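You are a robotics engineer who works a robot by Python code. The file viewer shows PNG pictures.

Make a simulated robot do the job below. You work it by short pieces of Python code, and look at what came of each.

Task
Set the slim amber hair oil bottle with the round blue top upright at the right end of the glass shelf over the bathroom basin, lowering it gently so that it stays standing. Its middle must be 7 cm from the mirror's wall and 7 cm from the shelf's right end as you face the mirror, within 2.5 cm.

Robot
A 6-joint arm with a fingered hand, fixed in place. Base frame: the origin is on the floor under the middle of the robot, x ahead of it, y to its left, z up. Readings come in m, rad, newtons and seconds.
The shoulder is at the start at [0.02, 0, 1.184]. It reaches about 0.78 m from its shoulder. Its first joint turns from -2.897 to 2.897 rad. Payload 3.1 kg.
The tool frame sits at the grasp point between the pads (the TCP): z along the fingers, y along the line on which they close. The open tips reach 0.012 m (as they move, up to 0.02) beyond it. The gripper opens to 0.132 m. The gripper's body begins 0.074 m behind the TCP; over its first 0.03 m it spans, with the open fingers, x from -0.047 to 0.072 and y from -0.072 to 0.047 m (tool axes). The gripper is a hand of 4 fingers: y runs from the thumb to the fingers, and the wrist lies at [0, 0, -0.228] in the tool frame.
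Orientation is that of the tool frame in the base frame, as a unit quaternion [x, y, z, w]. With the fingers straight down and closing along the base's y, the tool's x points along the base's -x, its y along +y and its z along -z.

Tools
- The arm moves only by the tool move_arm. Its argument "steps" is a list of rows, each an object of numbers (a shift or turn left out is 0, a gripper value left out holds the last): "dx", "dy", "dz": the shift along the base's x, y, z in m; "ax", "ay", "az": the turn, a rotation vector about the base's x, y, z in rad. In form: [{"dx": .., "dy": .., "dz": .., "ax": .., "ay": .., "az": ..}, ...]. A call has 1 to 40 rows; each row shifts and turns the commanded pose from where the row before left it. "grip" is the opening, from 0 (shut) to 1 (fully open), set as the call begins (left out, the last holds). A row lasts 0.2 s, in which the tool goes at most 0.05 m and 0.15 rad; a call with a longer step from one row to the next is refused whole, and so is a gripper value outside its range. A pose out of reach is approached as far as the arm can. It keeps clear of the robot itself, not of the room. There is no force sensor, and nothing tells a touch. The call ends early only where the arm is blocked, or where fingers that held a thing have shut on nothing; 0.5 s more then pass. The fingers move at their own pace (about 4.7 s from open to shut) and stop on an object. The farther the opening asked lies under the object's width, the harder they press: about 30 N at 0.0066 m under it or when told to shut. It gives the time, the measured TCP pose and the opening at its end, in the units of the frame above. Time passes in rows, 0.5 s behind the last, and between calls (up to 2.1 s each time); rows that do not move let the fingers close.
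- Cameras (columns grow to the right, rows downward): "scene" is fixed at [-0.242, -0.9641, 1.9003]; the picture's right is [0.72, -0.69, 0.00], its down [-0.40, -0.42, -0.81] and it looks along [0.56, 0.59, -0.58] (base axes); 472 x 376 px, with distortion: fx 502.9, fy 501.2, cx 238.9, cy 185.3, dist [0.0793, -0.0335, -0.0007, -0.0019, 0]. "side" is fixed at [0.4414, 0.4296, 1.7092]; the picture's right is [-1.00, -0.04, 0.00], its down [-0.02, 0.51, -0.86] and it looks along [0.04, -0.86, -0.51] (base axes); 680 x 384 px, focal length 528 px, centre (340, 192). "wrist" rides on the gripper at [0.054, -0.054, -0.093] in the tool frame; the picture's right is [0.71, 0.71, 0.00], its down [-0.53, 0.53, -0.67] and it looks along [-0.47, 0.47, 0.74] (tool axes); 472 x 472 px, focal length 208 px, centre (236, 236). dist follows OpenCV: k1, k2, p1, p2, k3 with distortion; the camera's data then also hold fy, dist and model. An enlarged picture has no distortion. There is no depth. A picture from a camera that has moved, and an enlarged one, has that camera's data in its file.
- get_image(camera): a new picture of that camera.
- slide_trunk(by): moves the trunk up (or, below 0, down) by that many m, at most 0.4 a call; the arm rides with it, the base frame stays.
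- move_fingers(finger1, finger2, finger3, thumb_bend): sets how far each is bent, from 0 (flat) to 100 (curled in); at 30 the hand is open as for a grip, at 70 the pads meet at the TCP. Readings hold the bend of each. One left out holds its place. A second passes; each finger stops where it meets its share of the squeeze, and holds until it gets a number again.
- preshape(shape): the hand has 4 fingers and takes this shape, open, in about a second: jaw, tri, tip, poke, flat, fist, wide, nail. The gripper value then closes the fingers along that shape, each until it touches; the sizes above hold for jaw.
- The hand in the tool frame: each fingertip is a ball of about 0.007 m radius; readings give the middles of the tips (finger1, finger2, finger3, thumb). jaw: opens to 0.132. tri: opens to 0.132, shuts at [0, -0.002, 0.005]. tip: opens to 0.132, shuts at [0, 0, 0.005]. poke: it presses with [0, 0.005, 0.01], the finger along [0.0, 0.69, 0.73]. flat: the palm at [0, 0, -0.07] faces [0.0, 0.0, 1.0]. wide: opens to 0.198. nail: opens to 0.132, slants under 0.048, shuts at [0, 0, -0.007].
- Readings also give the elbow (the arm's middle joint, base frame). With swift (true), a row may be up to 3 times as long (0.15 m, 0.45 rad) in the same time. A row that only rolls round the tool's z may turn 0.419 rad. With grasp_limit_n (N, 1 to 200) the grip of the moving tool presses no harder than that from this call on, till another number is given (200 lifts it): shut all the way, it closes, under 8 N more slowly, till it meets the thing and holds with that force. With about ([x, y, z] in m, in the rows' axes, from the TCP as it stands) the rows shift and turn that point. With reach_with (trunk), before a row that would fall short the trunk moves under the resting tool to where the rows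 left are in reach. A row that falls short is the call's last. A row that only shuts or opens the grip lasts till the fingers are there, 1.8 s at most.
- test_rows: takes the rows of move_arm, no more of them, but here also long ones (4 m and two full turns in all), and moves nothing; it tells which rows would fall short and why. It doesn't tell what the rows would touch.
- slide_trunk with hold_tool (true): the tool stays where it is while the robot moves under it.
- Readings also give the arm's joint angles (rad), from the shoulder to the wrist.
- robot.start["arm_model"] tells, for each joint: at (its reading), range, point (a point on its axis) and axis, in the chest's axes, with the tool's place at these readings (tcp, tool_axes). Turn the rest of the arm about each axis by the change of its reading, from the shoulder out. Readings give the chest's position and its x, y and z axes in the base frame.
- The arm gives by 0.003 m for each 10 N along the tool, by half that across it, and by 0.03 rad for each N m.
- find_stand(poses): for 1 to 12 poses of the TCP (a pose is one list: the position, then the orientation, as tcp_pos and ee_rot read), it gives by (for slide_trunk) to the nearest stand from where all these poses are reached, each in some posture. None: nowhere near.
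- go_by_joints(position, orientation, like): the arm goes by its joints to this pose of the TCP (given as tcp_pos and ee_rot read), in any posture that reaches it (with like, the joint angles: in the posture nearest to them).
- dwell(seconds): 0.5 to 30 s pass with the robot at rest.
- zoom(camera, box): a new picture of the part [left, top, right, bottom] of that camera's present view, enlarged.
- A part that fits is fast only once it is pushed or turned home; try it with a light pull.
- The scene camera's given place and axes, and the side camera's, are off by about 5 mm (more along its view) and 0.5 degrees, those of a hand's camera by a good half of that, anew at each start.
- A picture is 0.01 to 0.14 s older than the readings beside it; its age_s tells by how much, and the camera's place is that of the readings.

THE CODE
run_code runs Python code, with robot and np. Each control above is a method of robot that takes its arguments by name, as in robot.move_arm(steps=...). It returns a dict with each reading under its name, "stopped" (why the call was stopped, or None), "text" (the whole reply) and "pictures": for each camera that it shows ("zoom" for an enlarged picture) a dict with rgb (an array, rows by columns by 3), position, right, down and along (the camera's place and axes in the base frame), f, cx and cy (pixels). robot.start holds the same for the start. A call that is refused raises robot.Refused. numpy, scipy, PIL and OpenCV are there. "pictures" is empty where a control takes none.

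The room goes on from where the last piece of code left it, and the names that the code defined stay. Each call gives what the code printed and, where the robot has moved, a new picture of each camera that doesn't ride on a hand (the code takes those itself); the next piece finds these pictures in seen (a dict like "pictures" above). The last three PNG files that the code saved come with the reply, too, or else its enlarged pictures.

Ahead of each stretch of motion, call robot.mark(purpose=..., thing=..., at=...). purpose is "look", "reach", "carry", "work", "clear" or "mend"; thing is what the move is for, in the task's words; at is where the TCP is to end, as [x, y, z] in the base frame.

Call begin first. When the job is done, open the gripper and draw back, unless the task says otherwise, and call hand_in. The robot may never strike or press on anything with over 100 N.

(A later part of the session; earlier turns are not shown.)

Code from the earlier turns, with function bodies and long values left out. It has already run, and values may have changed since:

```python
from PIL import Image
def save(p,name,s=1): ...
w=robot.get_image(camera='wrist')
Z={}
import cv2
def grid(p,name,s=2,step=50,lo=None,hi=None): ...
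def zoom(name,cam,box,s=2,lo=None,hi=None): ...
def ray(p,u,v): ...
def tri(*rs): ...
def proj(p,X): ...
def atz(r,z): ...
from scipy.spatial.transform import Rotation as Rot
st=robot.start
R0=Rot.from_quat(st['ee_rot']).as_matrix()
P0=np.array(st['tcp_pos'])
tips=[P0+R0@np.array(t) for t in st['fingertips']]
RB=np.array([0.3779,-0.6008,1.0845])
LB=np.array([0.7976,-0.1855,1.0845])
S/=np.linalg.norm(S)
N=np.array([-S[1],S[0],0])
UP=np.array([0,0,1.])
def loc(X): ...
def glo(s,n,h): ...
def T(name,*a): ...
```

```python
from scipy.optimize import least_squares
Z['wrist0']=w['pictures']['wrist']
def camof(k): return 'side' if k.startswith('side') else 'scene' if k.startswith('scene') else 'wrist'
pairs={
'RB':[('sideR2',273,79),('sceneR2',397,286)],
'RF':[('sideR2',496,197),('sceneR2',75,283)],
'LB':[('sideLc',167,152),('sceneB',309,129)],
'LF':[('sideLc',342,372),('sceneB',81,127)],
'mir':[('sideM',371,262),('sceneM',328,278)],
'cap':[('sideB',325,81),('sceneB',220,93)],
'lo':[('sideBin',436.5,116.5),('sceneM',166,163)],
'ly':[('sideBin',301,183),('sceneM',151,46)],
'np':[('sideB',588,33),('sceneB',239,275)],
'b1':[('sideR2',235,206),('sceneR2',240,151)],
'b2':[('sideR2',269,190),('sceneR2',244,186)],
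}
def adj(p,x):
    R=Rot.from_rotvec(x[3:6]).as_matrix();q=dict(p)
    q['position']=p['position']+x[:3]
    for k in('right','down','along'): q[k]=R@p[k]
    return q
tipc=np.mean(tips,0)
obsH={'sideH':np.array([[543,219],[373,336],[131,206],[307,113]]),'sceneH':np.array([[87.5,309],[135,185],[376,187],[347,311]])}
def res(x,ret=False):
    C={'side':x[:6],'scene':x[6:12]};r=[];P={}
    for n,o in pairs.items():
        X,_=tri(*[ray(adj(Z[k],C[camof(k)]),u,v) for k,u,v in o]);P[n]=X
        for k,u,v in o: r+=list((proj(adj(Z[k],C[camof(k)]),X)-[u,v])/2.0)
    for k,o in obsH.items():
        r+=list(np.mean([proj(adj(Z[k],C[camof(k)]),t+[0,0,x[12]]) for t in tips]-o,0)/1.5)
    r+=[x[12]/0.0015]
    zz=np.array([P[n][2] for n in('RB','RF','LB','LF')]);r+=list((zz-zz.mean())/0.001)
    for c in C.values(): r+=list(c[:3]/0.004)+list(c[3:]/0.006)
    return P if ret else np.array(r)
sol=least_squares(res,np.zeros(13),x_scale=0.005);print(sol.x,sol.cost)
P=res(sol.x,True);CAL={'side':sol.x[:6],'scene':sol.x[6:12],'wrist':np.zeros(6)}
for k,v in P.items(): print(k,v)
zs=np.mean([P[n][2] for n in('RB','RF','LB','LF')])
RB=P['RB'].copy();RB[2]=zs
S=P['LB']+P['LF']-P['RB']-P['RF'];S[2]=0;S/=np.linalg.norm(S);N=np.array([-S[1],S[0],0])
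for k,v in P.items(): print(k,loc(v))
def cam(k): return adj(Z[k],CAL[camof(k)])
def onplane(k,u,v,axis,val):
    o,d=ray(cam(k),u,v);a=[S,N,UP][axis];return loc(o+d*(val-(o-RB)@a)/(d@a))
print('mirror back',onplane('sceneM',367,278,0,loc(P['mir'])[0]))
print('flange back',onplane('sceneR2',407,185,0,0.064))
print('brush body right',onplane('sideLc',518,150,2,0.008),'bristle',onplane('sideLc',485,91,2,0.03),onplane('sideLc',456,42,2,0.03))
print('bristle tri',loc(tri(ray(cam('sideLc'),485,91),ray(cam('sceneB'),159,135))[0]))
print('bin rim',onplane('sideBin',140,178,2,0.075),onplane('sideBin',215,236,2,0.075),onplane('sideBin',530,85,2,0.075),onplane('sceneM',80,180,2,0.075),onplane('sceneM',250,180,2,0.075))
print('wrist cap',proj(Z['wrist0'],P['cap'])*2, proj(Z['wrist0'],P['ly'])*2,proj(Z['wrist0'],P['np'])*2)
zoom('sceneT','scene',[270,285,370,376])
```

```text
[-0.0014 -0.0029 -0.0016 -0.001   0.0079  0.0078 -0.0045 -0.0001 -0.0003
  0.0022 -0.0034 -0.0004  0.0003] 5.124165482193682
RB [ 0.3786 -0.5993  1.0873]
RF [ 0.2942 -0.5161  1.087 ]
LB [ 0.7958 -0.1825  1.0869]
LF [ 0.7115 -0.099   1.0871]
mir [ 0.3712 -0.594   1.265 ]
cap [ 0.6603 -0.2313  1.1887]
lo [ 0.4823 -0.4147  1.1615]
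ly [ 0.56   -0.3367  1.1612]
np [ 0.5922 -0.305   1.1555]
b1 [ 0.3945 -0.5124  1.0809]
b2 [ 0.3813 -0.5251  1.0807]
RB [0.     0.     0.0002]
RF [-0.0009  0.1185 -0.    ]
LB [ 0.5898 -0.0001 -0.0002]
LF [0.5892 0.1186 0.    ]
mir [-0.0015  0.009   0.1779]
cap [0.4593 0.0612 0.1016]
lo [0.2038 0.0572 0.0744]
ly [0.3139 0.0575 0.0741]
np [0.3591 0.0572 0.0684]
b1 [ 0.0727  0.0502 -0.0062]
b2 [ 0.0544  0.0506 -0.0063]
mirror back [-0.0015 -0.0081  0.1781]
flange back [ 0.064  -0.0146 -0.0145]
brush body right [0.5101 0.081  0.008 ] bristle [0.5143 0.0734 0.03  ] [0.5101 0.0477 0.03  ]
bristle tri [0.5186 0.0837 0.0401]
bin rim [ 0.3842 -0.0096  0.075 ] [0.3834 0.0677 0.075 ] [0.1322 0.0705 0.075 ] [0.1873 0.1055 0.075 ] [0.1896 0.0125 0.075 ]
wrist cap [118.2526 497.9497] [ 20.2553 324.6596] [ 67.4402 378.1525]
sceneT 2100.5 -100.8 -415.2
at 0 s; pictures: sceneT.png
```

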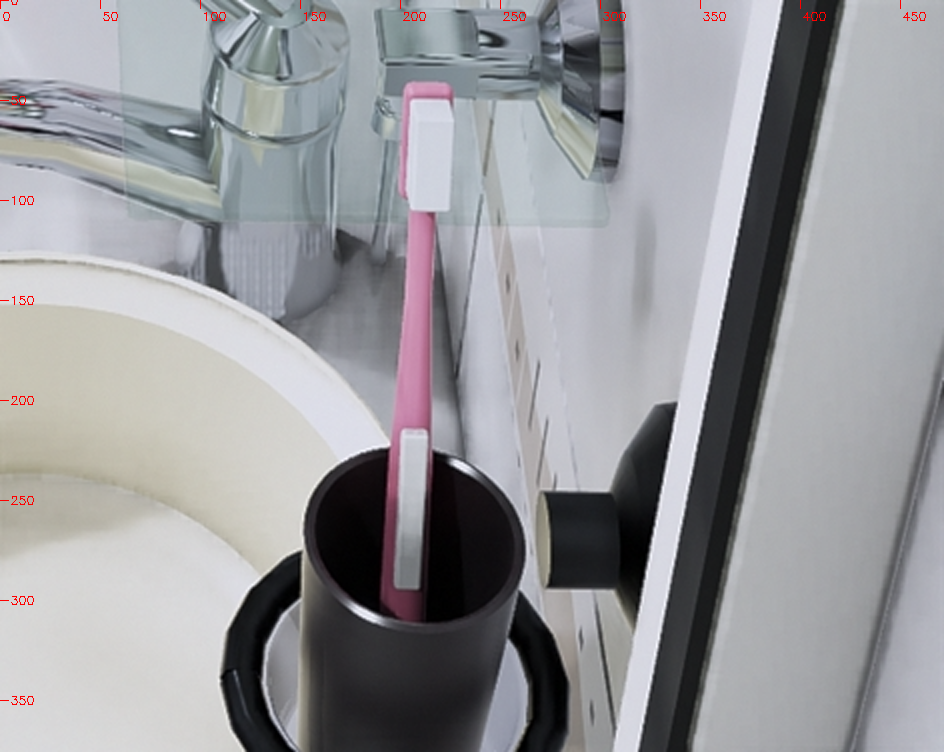

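```python
def vline(a,b):
    o1,d1=ray(cam(a[0]),a[1],a[2]);o2,d2=ray(cam(b[0]),b[1],b[2])
    t=np.linalg.solve(np.c_[d1[:2],-d2[:2]],(o2-o1)[:2]);return loc(o1+t[0]*d1)
print('joint A',vline(('sideBin',387,100),('sceneM',280,250)), vline(('sideBin',387,100),('sceneM',200,290)))
print('joint B',vline(('sideR2',338,230),('sceneM',280,250)),vline(('sideR2',338,230),('sceneR2',335,100)))
print('joint C',vline(('sideML',580,150),('sceneB',367,205)))
print('toothbrush',loc(tri(ray(cam('sideH'),198,35),ray(cam('sceneT'),213,44))[0]),'cup',loc(tri(ray(cam('sideH'),239,135),ray(cam('sceneT'),207,270))[0]))
# bottle profile
bs,bn=0.4593,0.0612
def draw(k,prof,c=(bs,bn),name=None):
    p=cam(k);im=cv2.resize(Z[k]['rgb'].astype('uint8'),None,fx=2,fy=2,interpolation=cv2.INTER_CUBIC)
    for h,r in prof:
        pts=np.array([proj(p,glo(c[0]+r*np.cos(a),c[1]+r*np.sin(a),h)) for a in np.linspace(0,6.283,40)])*2
        cv2.polylines(im,[pts.round().astype('int32')],True,(0,255,0),1)
    Image.fromarray(im).save(name or k+'_o.png')
prof=[(0,.0122),(.063,.0122),(.070,.0073),(.089,.0073),(.098,.0125),(.105,.0125),(.112,.002)]
draw('sideB',prof);draw('sceneB',prof)
am=st['arm_model']
CH=np.array(st['chest position']);CA=np.array(st['chest axes']).T
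def fk(q,dz=0,allp=False):
    R=np.eye(3);t=np.zeros(3);pts=[]
    for i in range(7):
        p=np.array(am['point'][i]);a=np.array(am['axis'][i])
        pts.append(CH+[0,0,dz]+CA@(R@p+t))
        if np.linalg.norm(a)<.5: continue
        Ri=Rot.from_rotvec(a/np.linalg.norm(a)*(q[i]-am['at'][i])).as_matrix()
        t=R@(p-Ri@p)+t;R=R@Ri
    X=CH+[0,0,dz]+CA@(R@np.array(am['tcp'])+t);RR=CA@R@np.array(am['tool_axes']).T
    return (X,RR,pts) if allp else (X,RR)
print(fk(am['at']))
idx=[0,1,3,4,5,6];rng=np.array(am['range'])[idx]
def ik(X,R,q0,dz=0):
    def f(x):
        q=np.zeros(7);q[idx]=x;p,r=fk(q,dz);return np.r_[p-X,0.3*Rot.from_matrix(r@R.T).as_rotvec()]
    s=least_squares(f,np.clip(np.array(q0)[idx],rng[:,0]+1e-3,rng[:,1]-1e-3),bounds=(rng[:,0],rng[:,1]));q=np.zeros(7);q[idx]=s.x;return q,np.linalg.norm(s.fun)
def orient(pitch,yaw=0,roll=0):
    # pitch: down from horizontal; yaw about up from facing the wall; camera on top at roll 0
    f=Rot.from_rotvec(UP*np.radians(yaw)).apply(-N);p=np.radians(pitch)
    z=f*np.cos(p)-UP*np.sin(p);u=UP*np.cos(p)+f*np.sin(p)
    u=Rot.from_rotvec(z*np.radians(roll)).apply(u);v=np.cross(z,u)
    return np.c_[(u+v)/2**.5,(v-u)/2**.5,z]
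for pitch in(5,10,20):
  for nm,X in(('pick',glo(bs,bn+.005,.066)),('place',glo(.07,.063,.066)),('pre',glo(bs,.16,.09)),('mid',glo(.25,.15,.1)),('post',glo(.07,.18,.1))):
    print(pitch,nm,*ik(X,orient(pitch),[.4,1,0,1,0,-.6,-.8]))
```

```text
joint A [ 0.1895 -0.0092  0.0493] [0.2204 0.0277 0.0798]
joint B [-0.0094  0.0339 -0.0626] [-0.0092  0.034  -0.0624]
joint C [ 0.4398 -0.0095  0.1218]
toothbrush [-0.0539  0.0585  0.1035] cup [-0.1066  0.0592  0.0128]
(array([ 0.3041, -0.1418,  1.3563]), array([[-1.    ,  0.    ,  0.    ],
       [-0.    ,  1.    , -0.0001],
       [ 0.    , -0.0001, -1.    ]]))
5 pick [ 0.1403  0.9721  0.      1.2488  0.9683 -0.8146  1.6376] 1.2306432634451188e-09
5 place [ 1.0377  0.7276  0.      1.7527 -0.3372 -0.8483  2.5616] 2.204915840392333e-10
5 pre [ 0.0023  0.6954  0.      1.6978  0.9936 -0.9955  1.7468] 8.917662262754263e-10
5 mid [ 0.525   0.4171  0.      2.1778  0.3195 -0.9583  2.1915] 1.4618049704135265e-11
5 post [ 1.139   0.3631  0.      2.2765 -0.4171 -1.0166  2.5532] 1.6017701844177092e-08
10 pick [ 0.1439  0.9389  0.      1.2331 -2.0454  0.7248 -1.6256] 1.2236471542399834e-09
10 place [ 1.1071  0.6888  0.      1.4856 -1.044  -0.475  -3.002 ] 0.06580708450286527
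10 pre [ 0.0072  0.6558  0.      1.6814 -2.052   0.8951 -1.4909] 1.0851158216295578e-12
10 mid [ 0.5275  0.3655  0.      2.1567 -2.7845  0.8036 -0.9929] 1.9359046556961565e-12
10 post [ 1.2318  0.214   0.      2.0411 -1.1103 -0.5847 -3.002 ] 0.07420185781955496
20 pick [ 0.1565  0.9032  0.      1.149  -1.6585  0.5887 -2.0068] 1.734959065325723e-13
20 place [ 1.0597  0.6374  0.      1.5449 -1.0512 -0.3402 -3.002 ] 0.029176936725386474
20 pre [ 0.0245  0.6012  0.      1.6128 -1.7751  0.7236 -1.7714] 1.0598899857907831e-11
20 mid [ 0.5356  0.2936  0.      2.079  -2.6321  0.4973 -1.1546] 1.5334516621869811e-13
20 post [ 1.1705  0.1983  0.      2.0555 -1.1159 -0.446  -3.002 ] 0.03707359095882181
at 0 s; pictures: sideB_o.png, sceneB_o.png
```

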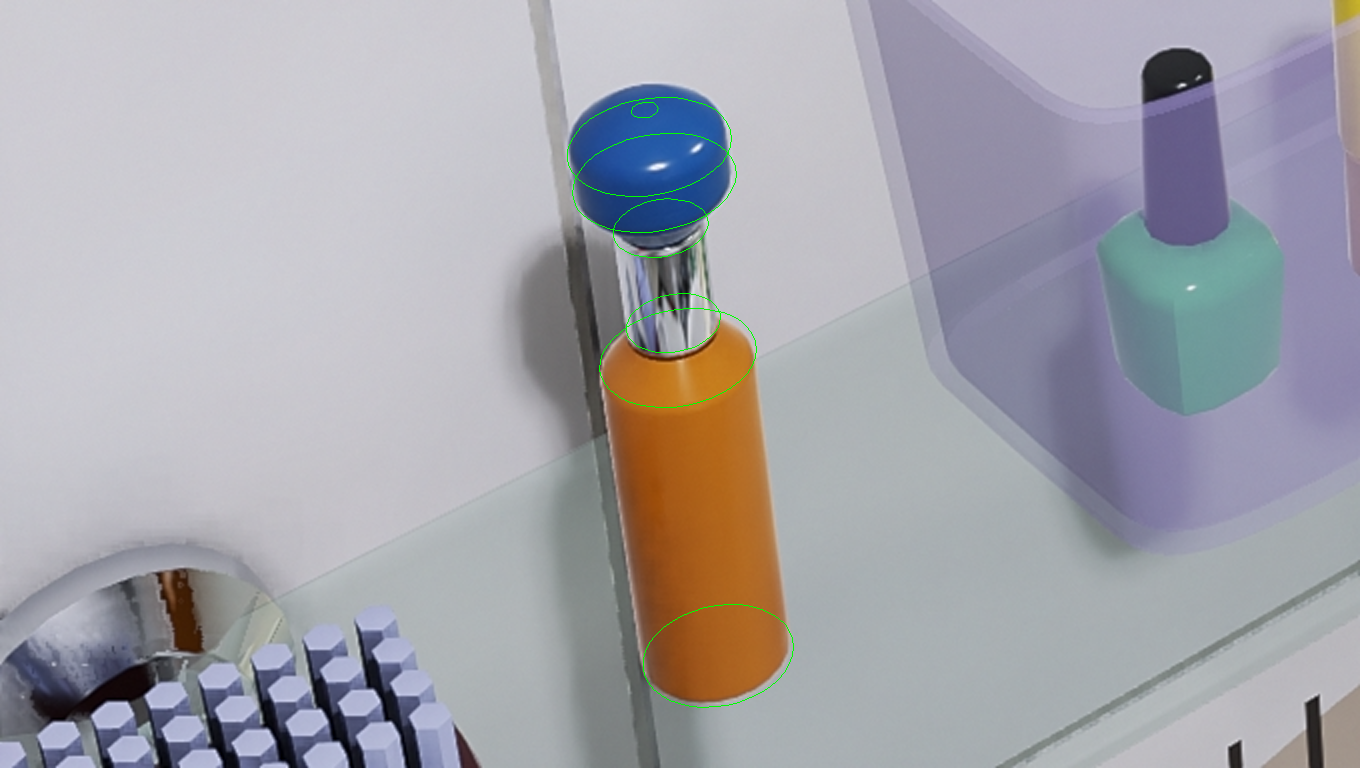

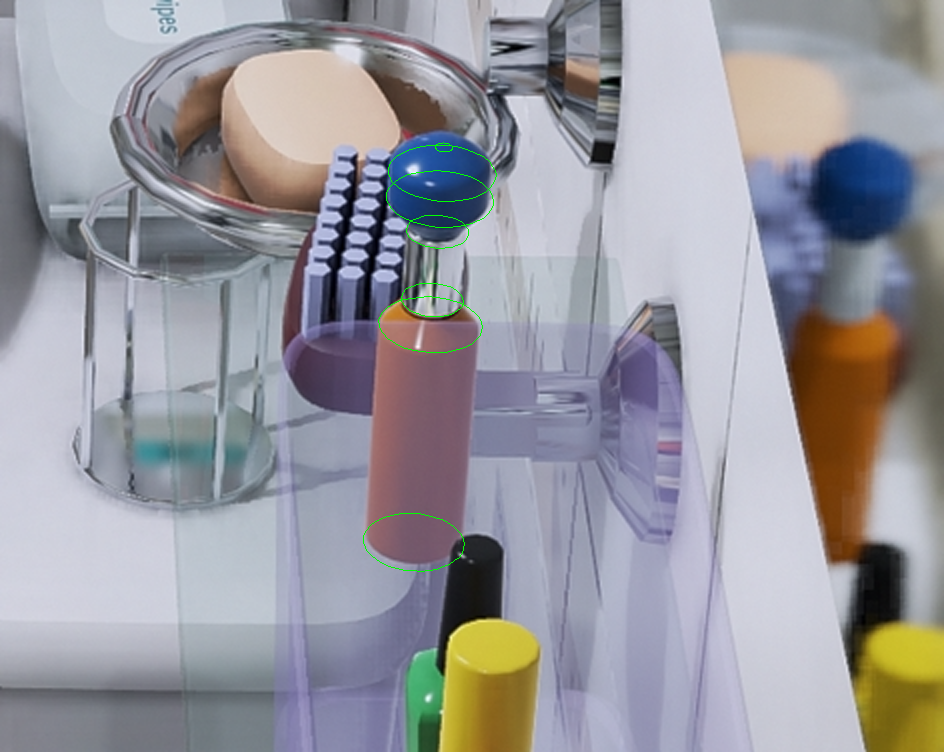

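```python
print('spray head',loc(tri(ray(cam('sideL'),445,335),ray(cam('sceneM'),97,143))[0]))
Rg=orient(5,0,180)
pre=glo(bs,0.150,0.072)
qpre,e=ik(pre,Rg,[0,.7,0,1.7,1,-1,-1.4]);print(qpre,e)
q0,e=ik(P0,R0,am['at']);print(q0,e)
def sm(t): t=np.clip(t,0,1);return t*t*(3-2*t)
def rows_from(poses,X,R):
    rows=[]
    for p,r in poses:
        d=p-X;a=Rot.from_matrix(r@R.T).as_rotvec()
        rows.append(dict(zip(['dx','dy','dz','ax','ay','az'],map(float,np.r_[d,a]))));X,R=p,r
    return rows
n=26;poses=[]
hp=np.array([[.08,0,.01],[-.08,0,.01],[0,.08,.01],[0,-.08,.01],[.07,-.07,-.093]])
for i in range(1,n+1):
    u=sm(i/n);q=q0+(qpre-q0)*u
    q[4]=q0[4]+(qpre[4]-q0[4])*u**2
    X,R=fk(q);poses.append((X,R))
    L=np.array([loc(X+R@h) for h in hp])
    print(i,q.round(2),loc(X).round(3),'min n %.3f min h %.3f'%(L[:,1].min(),L[:,2].min()))
rows=rows_from(poses,P0,R0)
print(max(np.linalg.norm([r['dx'],r['dy'],r['dz']]) for r in rows),max(np.linalg.norm([r['ax'],r['ay'],r['az']]) for r in rows))
more=[(glo(bs,.07,.066),Rg),(glo(bs,.07,.09),Rg),(glo(bs-.02,.15,.11),Rg),(glo(.09,.15,.11),Rg),(glo(.07,.07,.09),Rg),(glo(.07,.07,.066),Rg),(glo(.07,.2,.08),Rg)]
t=robot.test_rows(steps=rows_from(poses+more,P0,R0));print(t)
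```

```text
spray head [ 0.455   0.0721 -0.1141]
[ 0.0194  0.7579  0.      1.6599  0.9636 -0.9997 -1.3629] 5.511380227862833e-09
[ 0.4587  0.1862  0.      0.9814  0.0001  1.974  -2.0295] 3.0407052579504354e-09
1 [ 0.46  0.19  0.    0.98  0.    1.96 -2.03] [0.274 0.373 0.267] min n 0.316 min h 0.257
2 [ 0.45  0.2   0.    0.99  0.    1.92 -2.02] [0.279 0.365 0.263] min n 0.308 min h 0.251
3 [ 0.44  0.21  0.    1.01  0.    1.86 -2.  ] [0.286 0.353 0.256] min n 0.295 min h 0.242
4 [ 0.43  0.22  0.    1.02  0.    1.78 -1.99] [0.297 0.337 0.247] min n 0.279 min h 0.229
5 [ 0.42  0.24  0.    1.05  0.01  1.69 -1.97] [0.311 0.318 0.237] min n 0.260 min h 0.215
6 [ 0.4   0.26  0.    1.07  0.02  1.57 -1.94] [0.329 0.298 0.226] min n 0.240 min h 0.198
7 [ 0.38  0.29  0.    1.1   0.03  1.44 -1.91] [0.349 0.277 0.214] min n 0.219 min h 0.181
8 [ 0.36  0.32  0.    1.13  0.05  1.3  -1.88] [0.373 0.256 0.202] min n 0.199 min h 0.163
9 [ 0.34  0.34  0.    1.17  0.07  1.15 -1.85] [0.399 0.237 0.19 ] min n 0.180 min h 0.144
10 [ 0.31  0.37  0.    1.21  0.11  0.99 -1.81] [0.427 0.219 0.179] min n 0.163 min h 0.127
11 [ 0.29  0.41  0.    1.24  0.14  0.83 -1.77] [0.454 0.204 0.169] min n 0.148 min h 0.111
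12 [ 0.26  0.44  0.    1.28  0.19  0.66 -1.73] [0.48  0.19  0.161] min n 0.136 min h 0.098
13 [ 0.24  0.47  0.    1.32  0.24  0.49 -1.7 ] [0.503 0.179 0.153] min n 0.125 min h 0.086
14 [ 0.21  0.5   0.    1.36  0.3   0.32 -1.66] [0.522 0.169 0.146] min n 0.116 min h 0.077
15 [ 0.19  0.54  0.    1.4   0.36  0.15 -1.62] [0.536 0.161 0.14 ] min n 0.109 min h 0.069
16 [ 0.16  0.57  0.    1.44  0.43 -0.02 -1.58] [0.543 0.153 0.133] min n 0.103 min h 0.062
17 [ 0.14  0.6   0.    1.47  0.5  -0.18 -1.55] [0.545 0.147 0.126] min n 0.099 min h 0.056
18 [ 0.12  0.63  0.    1.51  0.58 -0.33 -1.51] [0.541 0.142 0.118] min n 0.097 min h 0.050
19 [ 0.1   0.66  0.    1.54  0.65 -0.47 -1.48] [0.532 0.139 0.11 ] min n 0.098 min h 0.036
20 [ 0.08  0.68  0.    1.57  0.72 -0.6  -1.45] [0.52  0.138 0.102] min n 0.102 min h 0.023
21 [ 0.06  0.7   0.    1.59  0.79 -0.71 -1.43] [0.506 0.139 0.093] min n 0.107 min h 0.011
22 [ 0.05  0.72  0.    1.62  0.84 -0.81 -1.41] [0.492 0.141 0.086] min n 0.115 min h 0.000
23 [ 0.04  0.74  0.    1.63  0.89 -0.89 -1.39] [0.479 0.144 0.08 ] min n 0.122 min h -0.008
24 [ 0.03  0.75  0.    1.65  0.93 -0.95 -1.37] [0.468 0.147 0.076] min n 0.129 min h -0.014
25 [ 0.02  0.76  0.    1.66  0.96 -0.99 -1.37] [0.462 0.149 0.073] min n 0.133 min h -0.017
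26 [ 0.02  0.76  0.    1.66  0.96 -1.   -1.36] [0.459 0.15  0.072] min n 0.135 min h -0.019
0.034546014894561786 0.13359851160834577
{'stopped': None, 'text': 'every row is in reach\nfingertips at the last pose, as now bent (base frame): [[0.321, -0.373, 1.117], [0.328, -0.38, 1.219], [0.256, -0.452, 1.219], [0.249, -0.446, 1.116]]', 'every row is in reach': '', 'fingertips at the last pose, as now bent (base frame)': [[0.321, -0.373, 1.117], [0.328, -0.38, 1.219], [0.256, -0.452, 1.219], [0.249, -0.446, 1.116]], 'pictures': {}}
at 0 s; pictures: scene, side
```

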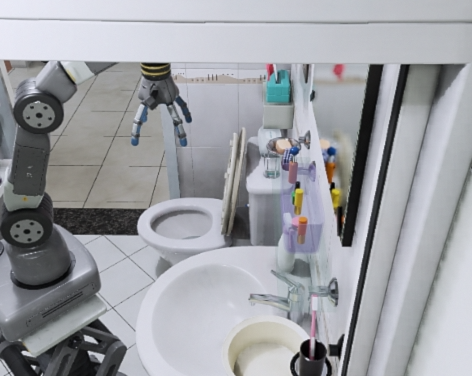

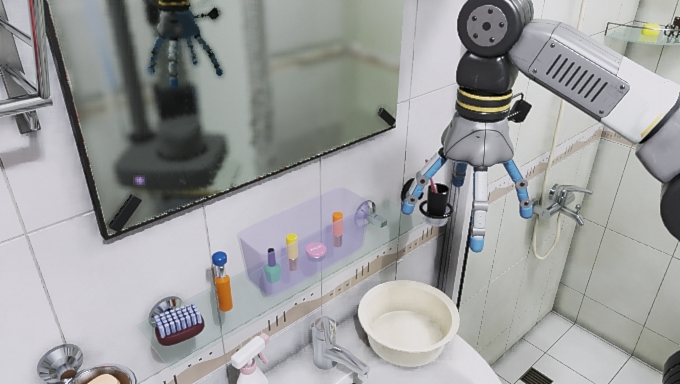

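```python
def path(n):
    poses=[];qs=[];qa=q0[[0,1,3]]
    for i in range(1,n+1):
        u=sm(i/n);q=q0+(qpre-q0)*u
        q[4]=qpre[4]*u**3
        Xd=P0+(pre-P0)*u
        def f(x):
            q[[0,1,3]]=x;return fk(q)[0]-Xd
        qa=least_squares(f,qa).x;q[[0,1,3]]=qa
        poses.append(fk(q));qs.append(q.copy())
    return poses,np.array(qs)
for n in(22,23,24,25):
    poses,qs=path(n);rows=rows_from(poses,P0,R0)
    print(n,np.sort(np.abs(qs[:,5]))[:2],max(np.linalg.norm([r['ax'],r['ay'],r['az']]) for r in rows))
poses,qs=path(24)
for (X,R),q in zip(poses,qs):
    L=np.array([loc(X+R@h) for h in hp]);print(q.round(2),loc(X).round(3),'min n %.3f min h %.3f'%(L[:,1].min(),L[:,2].min()))
print(robot.test_rows(steps=rows_from(poses+more,P0,R0))['text'])
```

```text
22 [0.0861 0.106 ] 0.140518576847837
23 [0.0099 0.1707] 0.1345453336492524
24 [0.0588 0.1189] 0.1287863624315641
25 [0.047 0.121] 0.12376238554520749
[ 0.46  0.18  0.    0.99  0.    1.96 -2.03] [0.273 0.374 0.268] min n 0.317 min h 0.257
[ 0.45  0.16  0.    1.03  0.    1.92 -2.02] [0.276 0.371 0.265] min n 0.314 min h 0.252
[ 0.45  0.14  0.    1.08  0.    1.85 -2.  ] [0.28  0.366 0.26 ] min n 0.308 min h 0.245
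[ 0.44  0.11  0.    1.15  0.    1.75 -1.98] [0.286 0.359 0.254] min n 0.300 min h 0.235
[ 0.43  0.07  0.    1.23  0.    1.64 -1.95] [0.293 0.35  0.246] min n 0.291 min h 0.222
[ 0.42  0.04  0.    1.32  0.    1.51 -1.93] [0.302 0.34  0.238] min n 0.280 min h 0.208
[ 0.41  0.01  0.    1.42  0.01  1.36 -1.89] [0.311 0.329 0.228] min n 0.269 min h 0.192
[ 0.4  -0.02  0.    1.52  0.02  1.2  -1.86] [0.321 0.317 0.218] min n 0.257 min h 0.176
[ 0.39 -0.04  0.    1.62  0.03  1.03 -1.82] [0.332 0.304 0.206] min n 0.245 min h 0.158
[ 0.39 -0.05  0.    1.72  0.05  0.86 -1.78] [0.343 0.291 0.195] min n 0.232 min h 0.140
[ 0.38 -0.05  0.    1.81  0.08  0.67 -1.74] [0.354 0.277 0.183] min n 0.219 min h 0.123
[ 0.37 -0.03  0.    1.88  0.12  0.49 -1.7 ] [0.366 0.263 0.17 ] min n 0.206 min h 0.106
[ 0.36  0.01  0.    1.94  0.17  0.3  -1.65] [0.378 0.249 0.158] min n 0.193 min h 0.090
[ 0.34  0.06  0.    1.99  0.23  0.12 -1.61] [0.389 0.235 0.146] min n 0.181 min h 0.075
[ 0.31  0.12  0.    2.02  0.31 -0.06 -1.57] [0.4   0.221 0.134] min n 0.169 min h 0.063
[ 0.27  0.2   0.    2.03  0.39 -0.23 -1.54] [0.411 0.208 0.123] min n 0.159 min h 0.051
[ 0.23  0.28  0.    2.02  0.48 -0.39 -1.5 ] [0.421 0.196 0.112] min n 0.151 min h 0.042
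[ 0.19  0.37  0.    1.98  0.58 -0.54 -1.47] [0.43  0.185 0.103] min n 0.144 min h 0.034
[ 0.14  0.46  0.    1.93  0.67 -0.67 -1.44] [0.438 0.175 0.094] min n 0.139 min h 0.023
[ 0.1   0.55  0.    1.87  0.76 -0.78 -1.41] [0.445 0.167 0.087] min n 0.137 min h 0.009
[ 0.07  0.63  0.    1.8   0.84 -0.87 -1.39] [0.451 0.16  0.08 ] min n 0.135 min h -0.003
[ 0.04  0.7   0.    1.73  0.91 -0.94 -1.38] [0.456 0.154 0.076] min n 0.135 min h -0.011
[ 0.02  0.74  0.    1.68  0.95 -0.98 -1.37] [0.458 0.151 0.073] min n 0.135 min h -0.017
[ 0.02  0.76  0.    1.66  0.96 -1.   -1.36] [0.459 0.15  0.072] min n 0.135 min h -0.019
every row is in reach
fingertips at the last pose, as now bent (base frame): [[0.322, -0.373, 1.117], [0.328, -0.38, 1.219], [0.256, -0.452, 1.219], [0.249, -0.446, 1.117]]
at 0 s; pictures: scene, side
```

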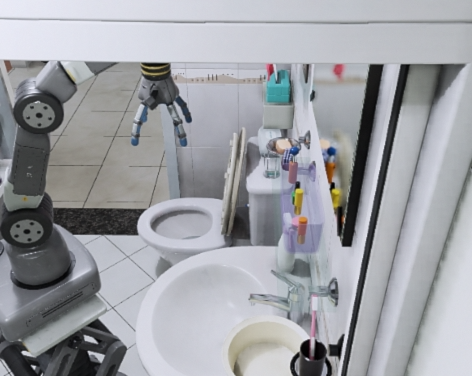

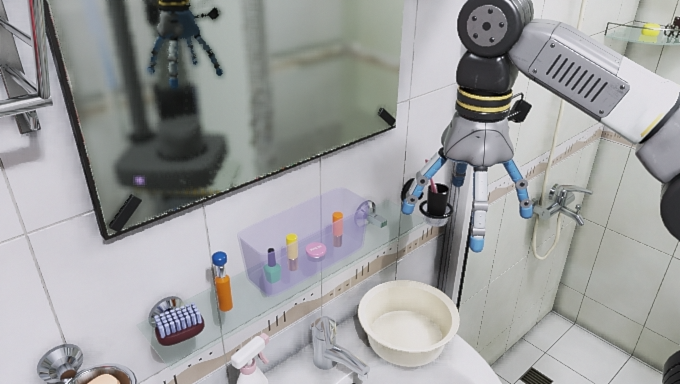

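```python
CMD=[P0.copy(),R0.copy()]
def go(poses,**kw):
    global last
    rows=rows_from(poses,*CMD)
    last=robot.move_arm(steps=rows,**kw)
    CMD[0],CMD[1]=poses[-1]
    print(last['text']);print('stopped',last['stopped'])
    Rm=Rot.from_quat(last['ee_rot']).as_matrix()
    print('tcp loc',loc(last['tcp_pos']),'cmd',loc(CMD[0]),'rot err',Rot.from_matrix(Rm@CMD[1].T).as_rotvec())
    print('tips',np.array([loc(np.array(last['tcp_pos'])+Rm@np.array(t)) for t in last['fingertips']]))
robot.mark(purpose='reach',thing='slim amber hair oil bottle',at=[float(v) for v in glo(bs,.072,.066)])
go(poses,grip=0.55)
Z['wrist1']=robot.get_image(camera='wrist')['pictures']['wrist']
draw('wrist1',prof)
zoom('scene1','scene',[190,115,320,215])
zoom('side1','side',[150,225,330,345])
```

```text
t: 6.0
tcp_pos: [0.5988, -0.1684, 1.1599]
ee_rot: [0.522, 0.521, -0.002, 0.675]
width: 0.0719
shape: jaw
bend: [48.0, 48.0, 48.0, 48.0]
fingertips: [[0.043, 0.0006, 0.0057], [0.0002, 0.0431, 0.0057], [-0.0437, 0.0003, 0.0055], [0.0008, -0.0435, 0.0055]]
joint angles: [0.019, 0.749, 0.0, 1.667, 0.967, -1.0, -1.367]
elbow: [0.2306, -0.0056, 1.3642]
joints allow a turn about the tool's z of: [4.363, -1.571]
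trunk travel left (down, up): [-0.308, 0.077]
chest position: [0.0008, 0.0007, 1.1834]
chest axes: [[1.0, 0.0, -0.0013], [0.0, 1.0, -0.0007], [0.0013, 0.0007, 1.0]]
stopped None
tcp loc [0.4604 0.1491 0.0728] cmd [0.4593 0.15   0.072 ] rot err [-0.0006  0.0023 -0.0034]
tips [[0.4911 0.146  0.0424]
 [0.491  0.1407 0.1025]
 [0.4297 0.141  0.1034]
 [0.4301 0.1465 0.0412]]
scene1 1828.9 177.4 262.0
side1 1688.1 660.0 -105.6
at 6 s; pictures: scene, side, wrist1_o.png, scene1.png, side1.png
```

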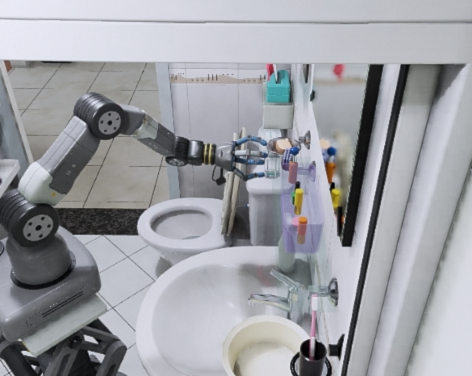

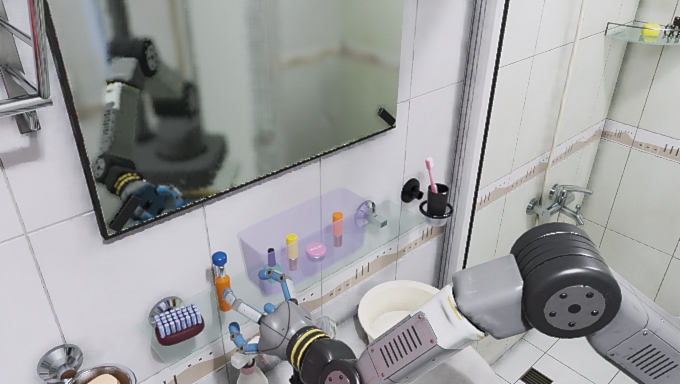

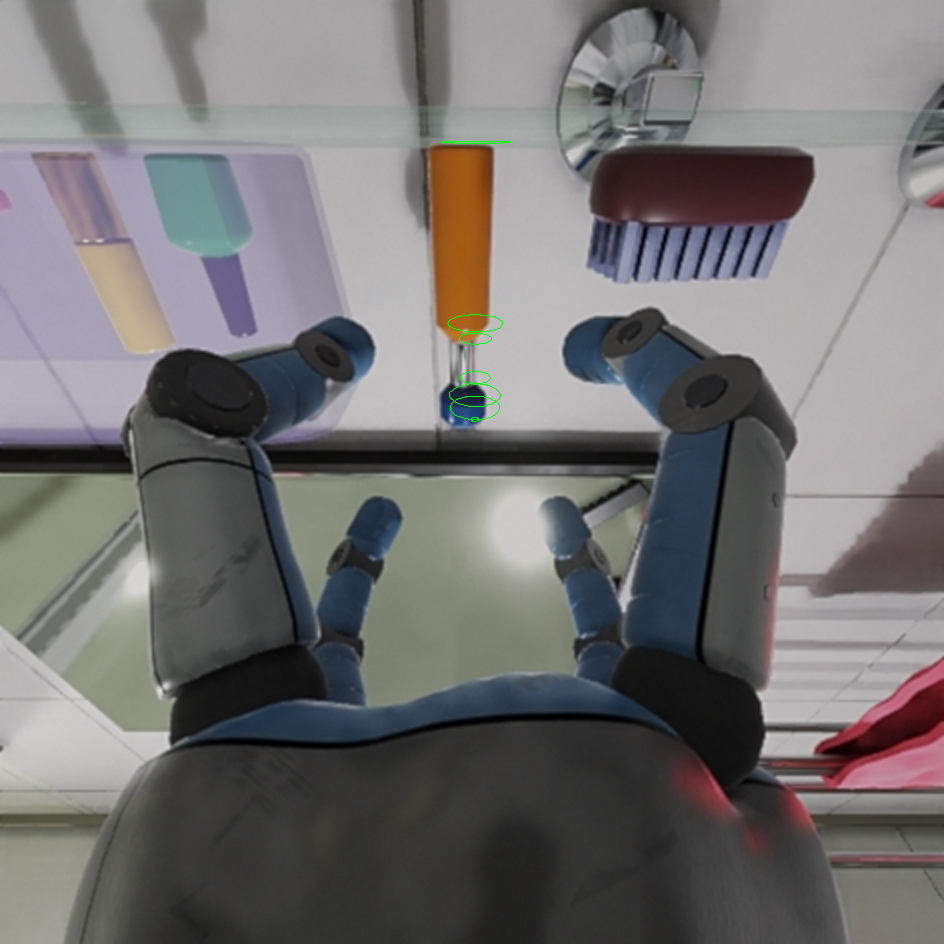

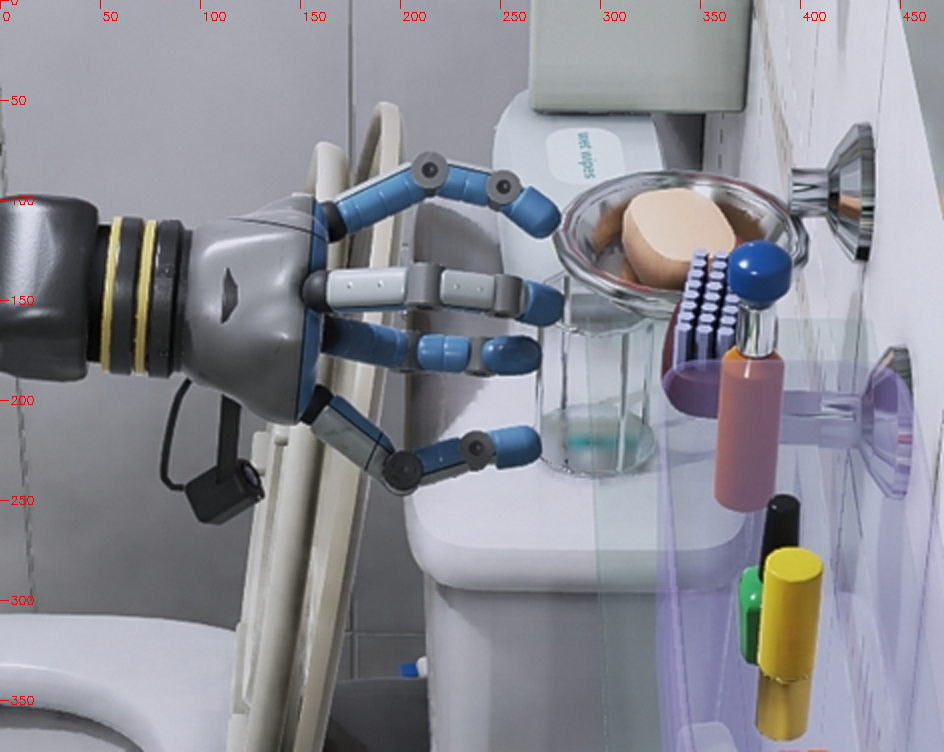

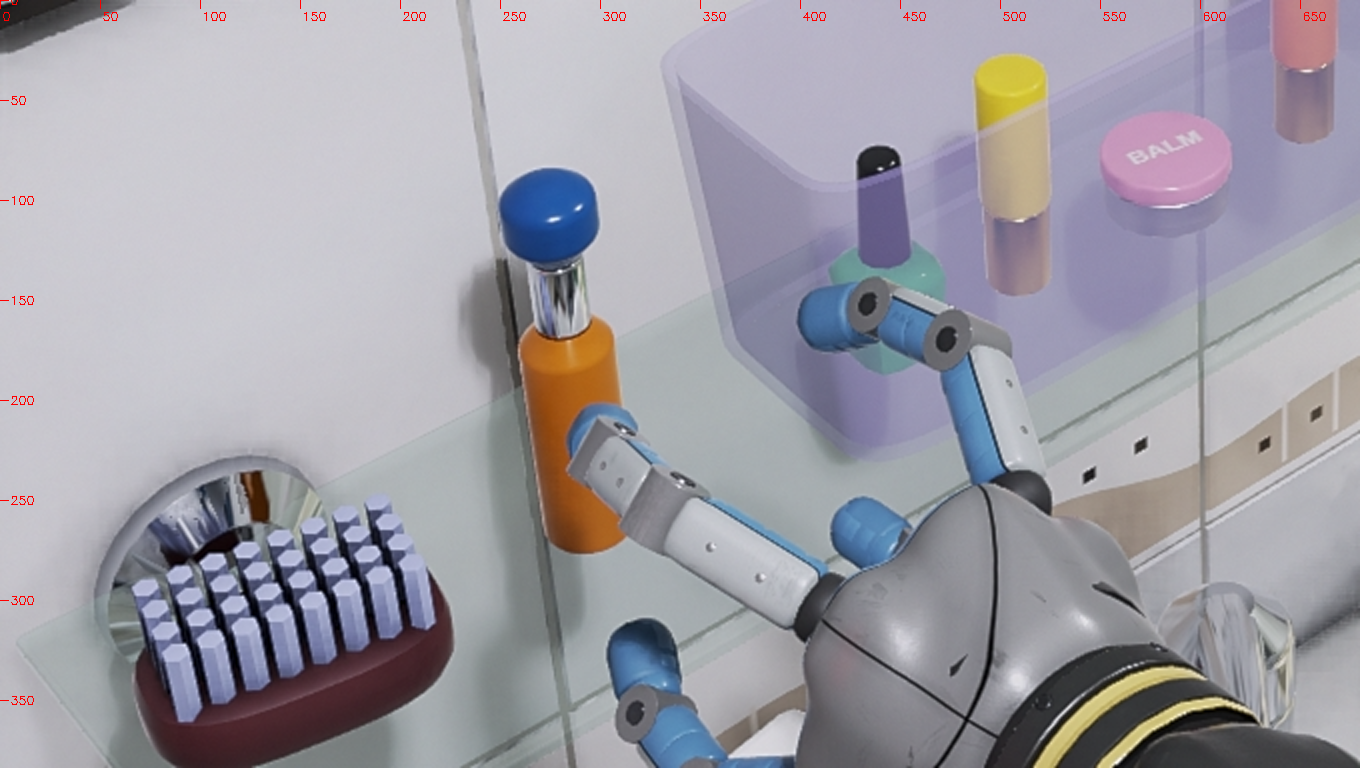

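```python
ST1=last
def tipsw(s):
    R=Rot.from_quat(s['ee_rot']).as_matrix();return [np.array(s['tcp_pos'])+R@np.array(t) for t in s['fingertips']]
def overlay(k,s,c=None,h0=0,name=None):
    p=cam(k);im=cv2.resize(Z[k]['rgb'].astype('uint8'),None,fx=2,fy=2,interpolation=cv2.INTER_CUBIC)
    for t in tipsw(s):
        uv=proj(p,t)*2;r=2*p['f']*.007/((t-p['position'])@p['along'])
        cv2.circle(im,tuple(int(round(v)) for v in uv),int(r),(255,0,0),1)
    if c is not None:
      for h,r in prof:
        pts=np.array([proj(p,glo(c[0]+r*np.cos(a),c[1]+r*np.sin(a),h+h0)) for a in np.linspace(0,6.283,40)])*2
        cv2.polylines(im,[pts.round().astype('int32')],True,(0,255,0),1)
    Image.fromarray(im).save(name or k+'_o.png')
zoom('wrist1z','wrist',[120,55,350,285])
overlay('wrist1z',ST1,(bs,bn));overlay('scene1',ST1,(bs,bn));overlay('side1',ST1,(bs,bn))
R1=Rot.from_quat(ST1['ee_rot']).as_matrix()
print(R1.T@(Z['wrist1']['position']-ST1['tcp_pos']),R0.T@(Z['wrist0']['position']-P0),loc(Z['wrist1']['position']))
```

```text
wrist1z 427.3 238.1 371.4
[ 0.0527 -0.0554 -0.0939] [ 0.0543 -0.0549 -0.0924] [0.4586 0.2494 0.005 ]
at 6 s; pictures: wrist1z_o.png, scene1_o.png, side1_o.png
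```

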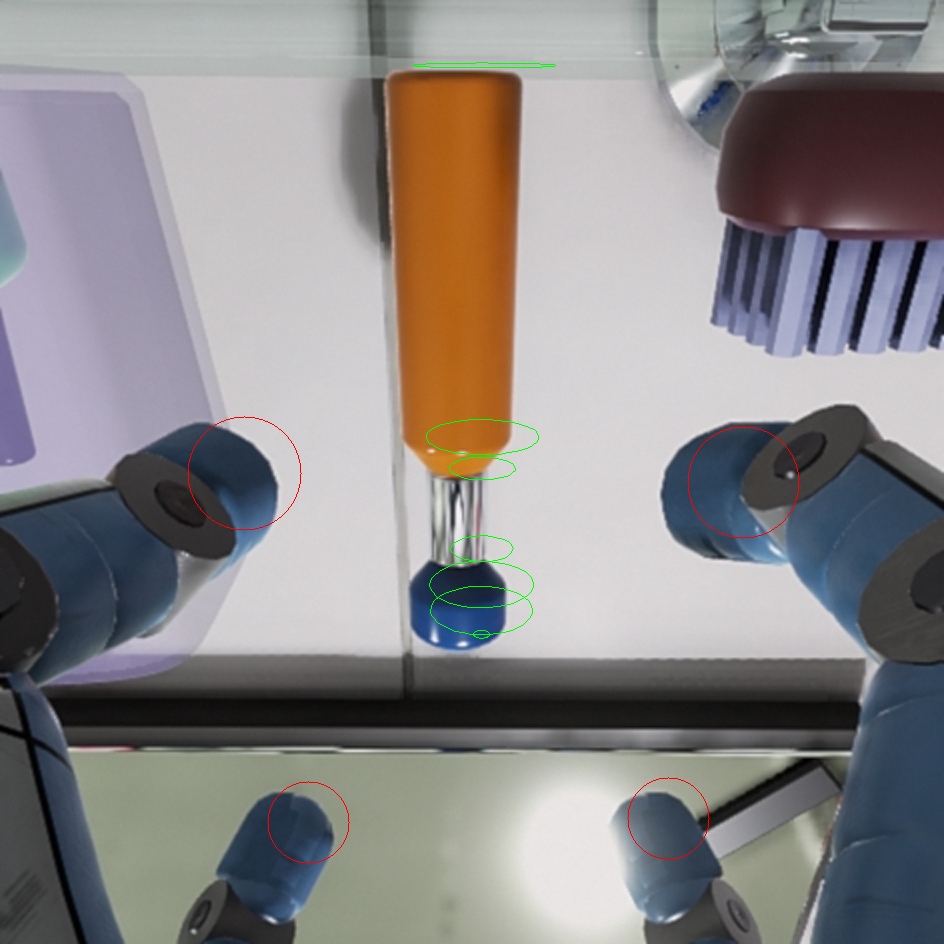

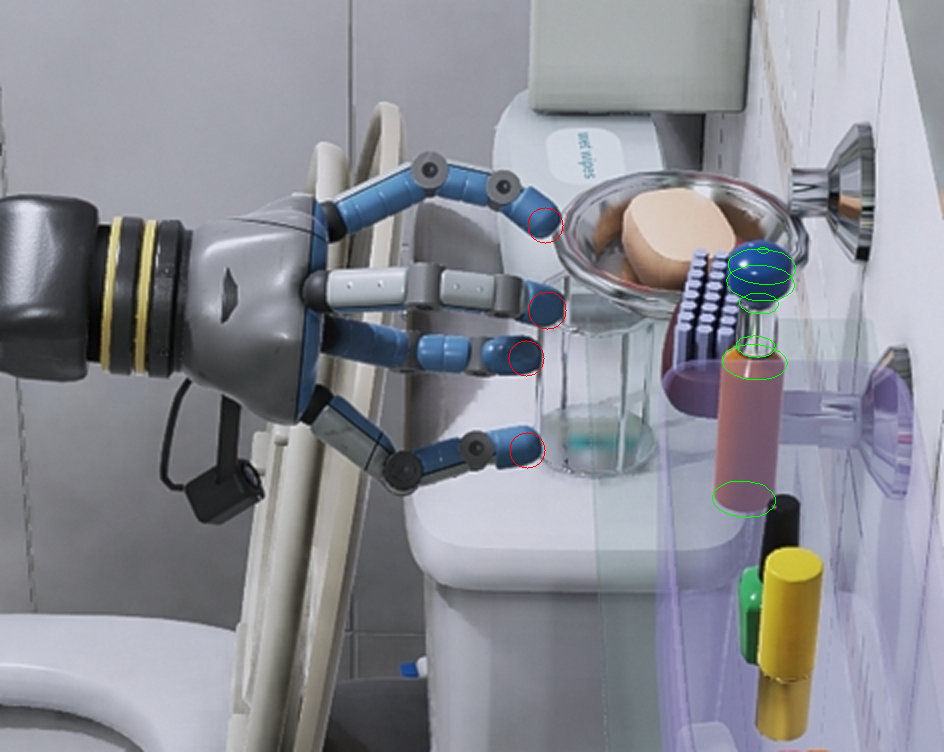

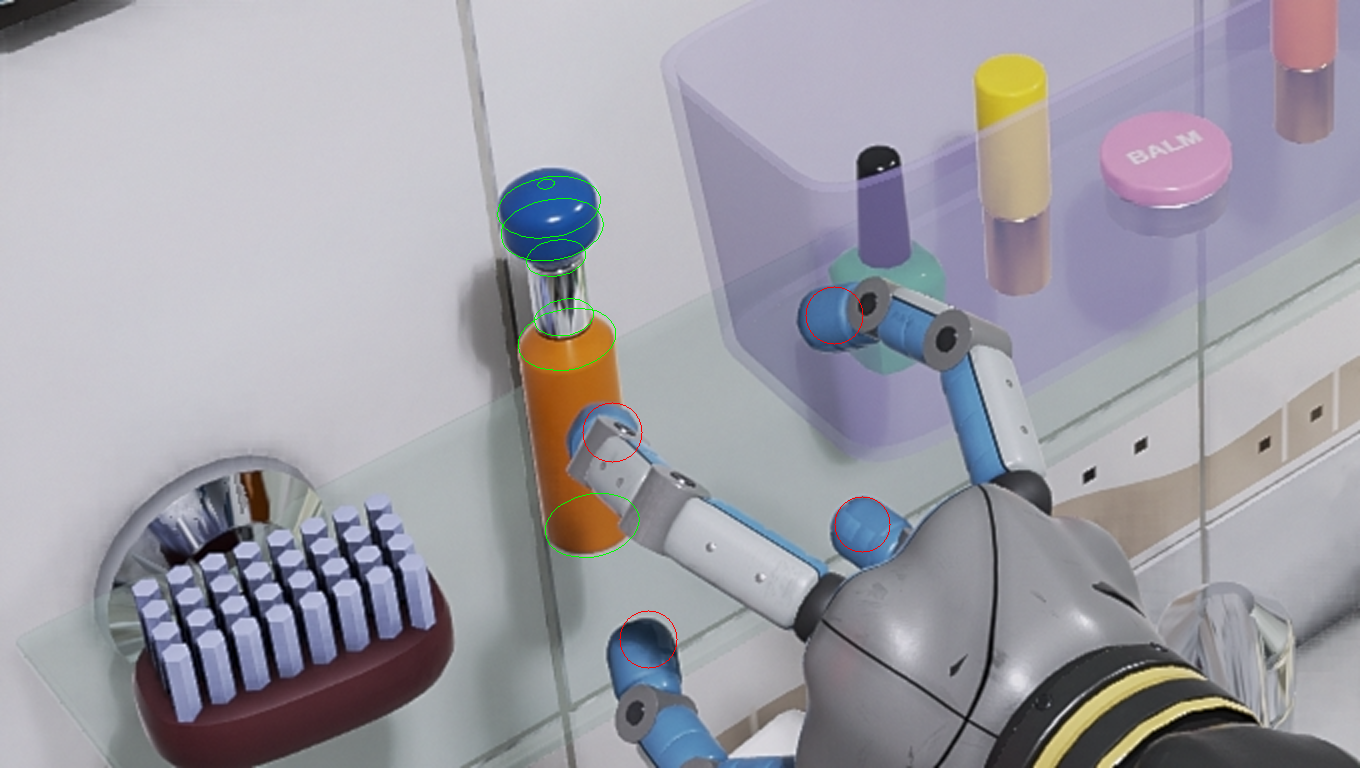

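```python
a=loc(CMD[0]);g=np.array([0.4563,0.066,0.0642])
ps=[]
for i in range(1,10):
    u=sm(i/9);v=sm(i/6)
    ps.append((glo(*(a+(g-a)*np.array([v,u,v]))),Rg))
robot.mark(purpose='reach',thing='slim amber hair oil bottle',at=[float(v) for v in glo(*g)])
go(ps)
ST2=last
zoom('wrist2z','wrist',[96,50,376,330]);zoom('scene2','scene',[245,125,325,195]);zoom('side2','side',[170,235,300,325])
```

```text
t: 8.0
tcp_pos: [0.6548, -0.2321, 1.1535]
ee_rot: [0.522, 0.521, -0.002, 0.675]
width: 0.0719
shape: jaw
bend: [48.0, 48.0, 48.0, 48.0]
fingertips: [[0.043, 0.0006, 0.0057], [0.0002, 0.0431, 0.0057], [-0.0437, 0.0003, 0.0055], [0.0008, -0.0435, 0.0055]]
joint angles: [0.148, 0.96, 0.0, 1.274, 0.955, -0.819, -1.489]
elbow: [0.2605, -0.0385, 1.3123]
joints allow a turn about the tool's z of: [4.363, -1.396]
trunk travel left (down, up): [-0.308, 0.077]
chest position: [0.0011, 0.0004, 1.1834]
chest axes: [[1.0, 0.0, -0.0016], [0.0, 1.0, -0.0004], [0.0016, 0.0004, 1.0]]
stopped None
tcp loc [0.4549 0.0645 0.0664] cmd [0.4563 0.066  0.0642] rot err [-0.0006  0.0023 -0.0034]
tips [[0.4857 0.0614 0.036 ]
 [0.4856 0.056  0.0961]
 [0.4243 0.0564 0.097 ]
 [0.4247 0.0619 0.0348]]
wrist2z 351.0 236.0 313.5
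scene2 2696.9 -11.1 323.9
side2 2250.7 788.0 -183.5
at 8 s; pictures: scene, side, wrist2z.png, scene2.png, side2.png
```

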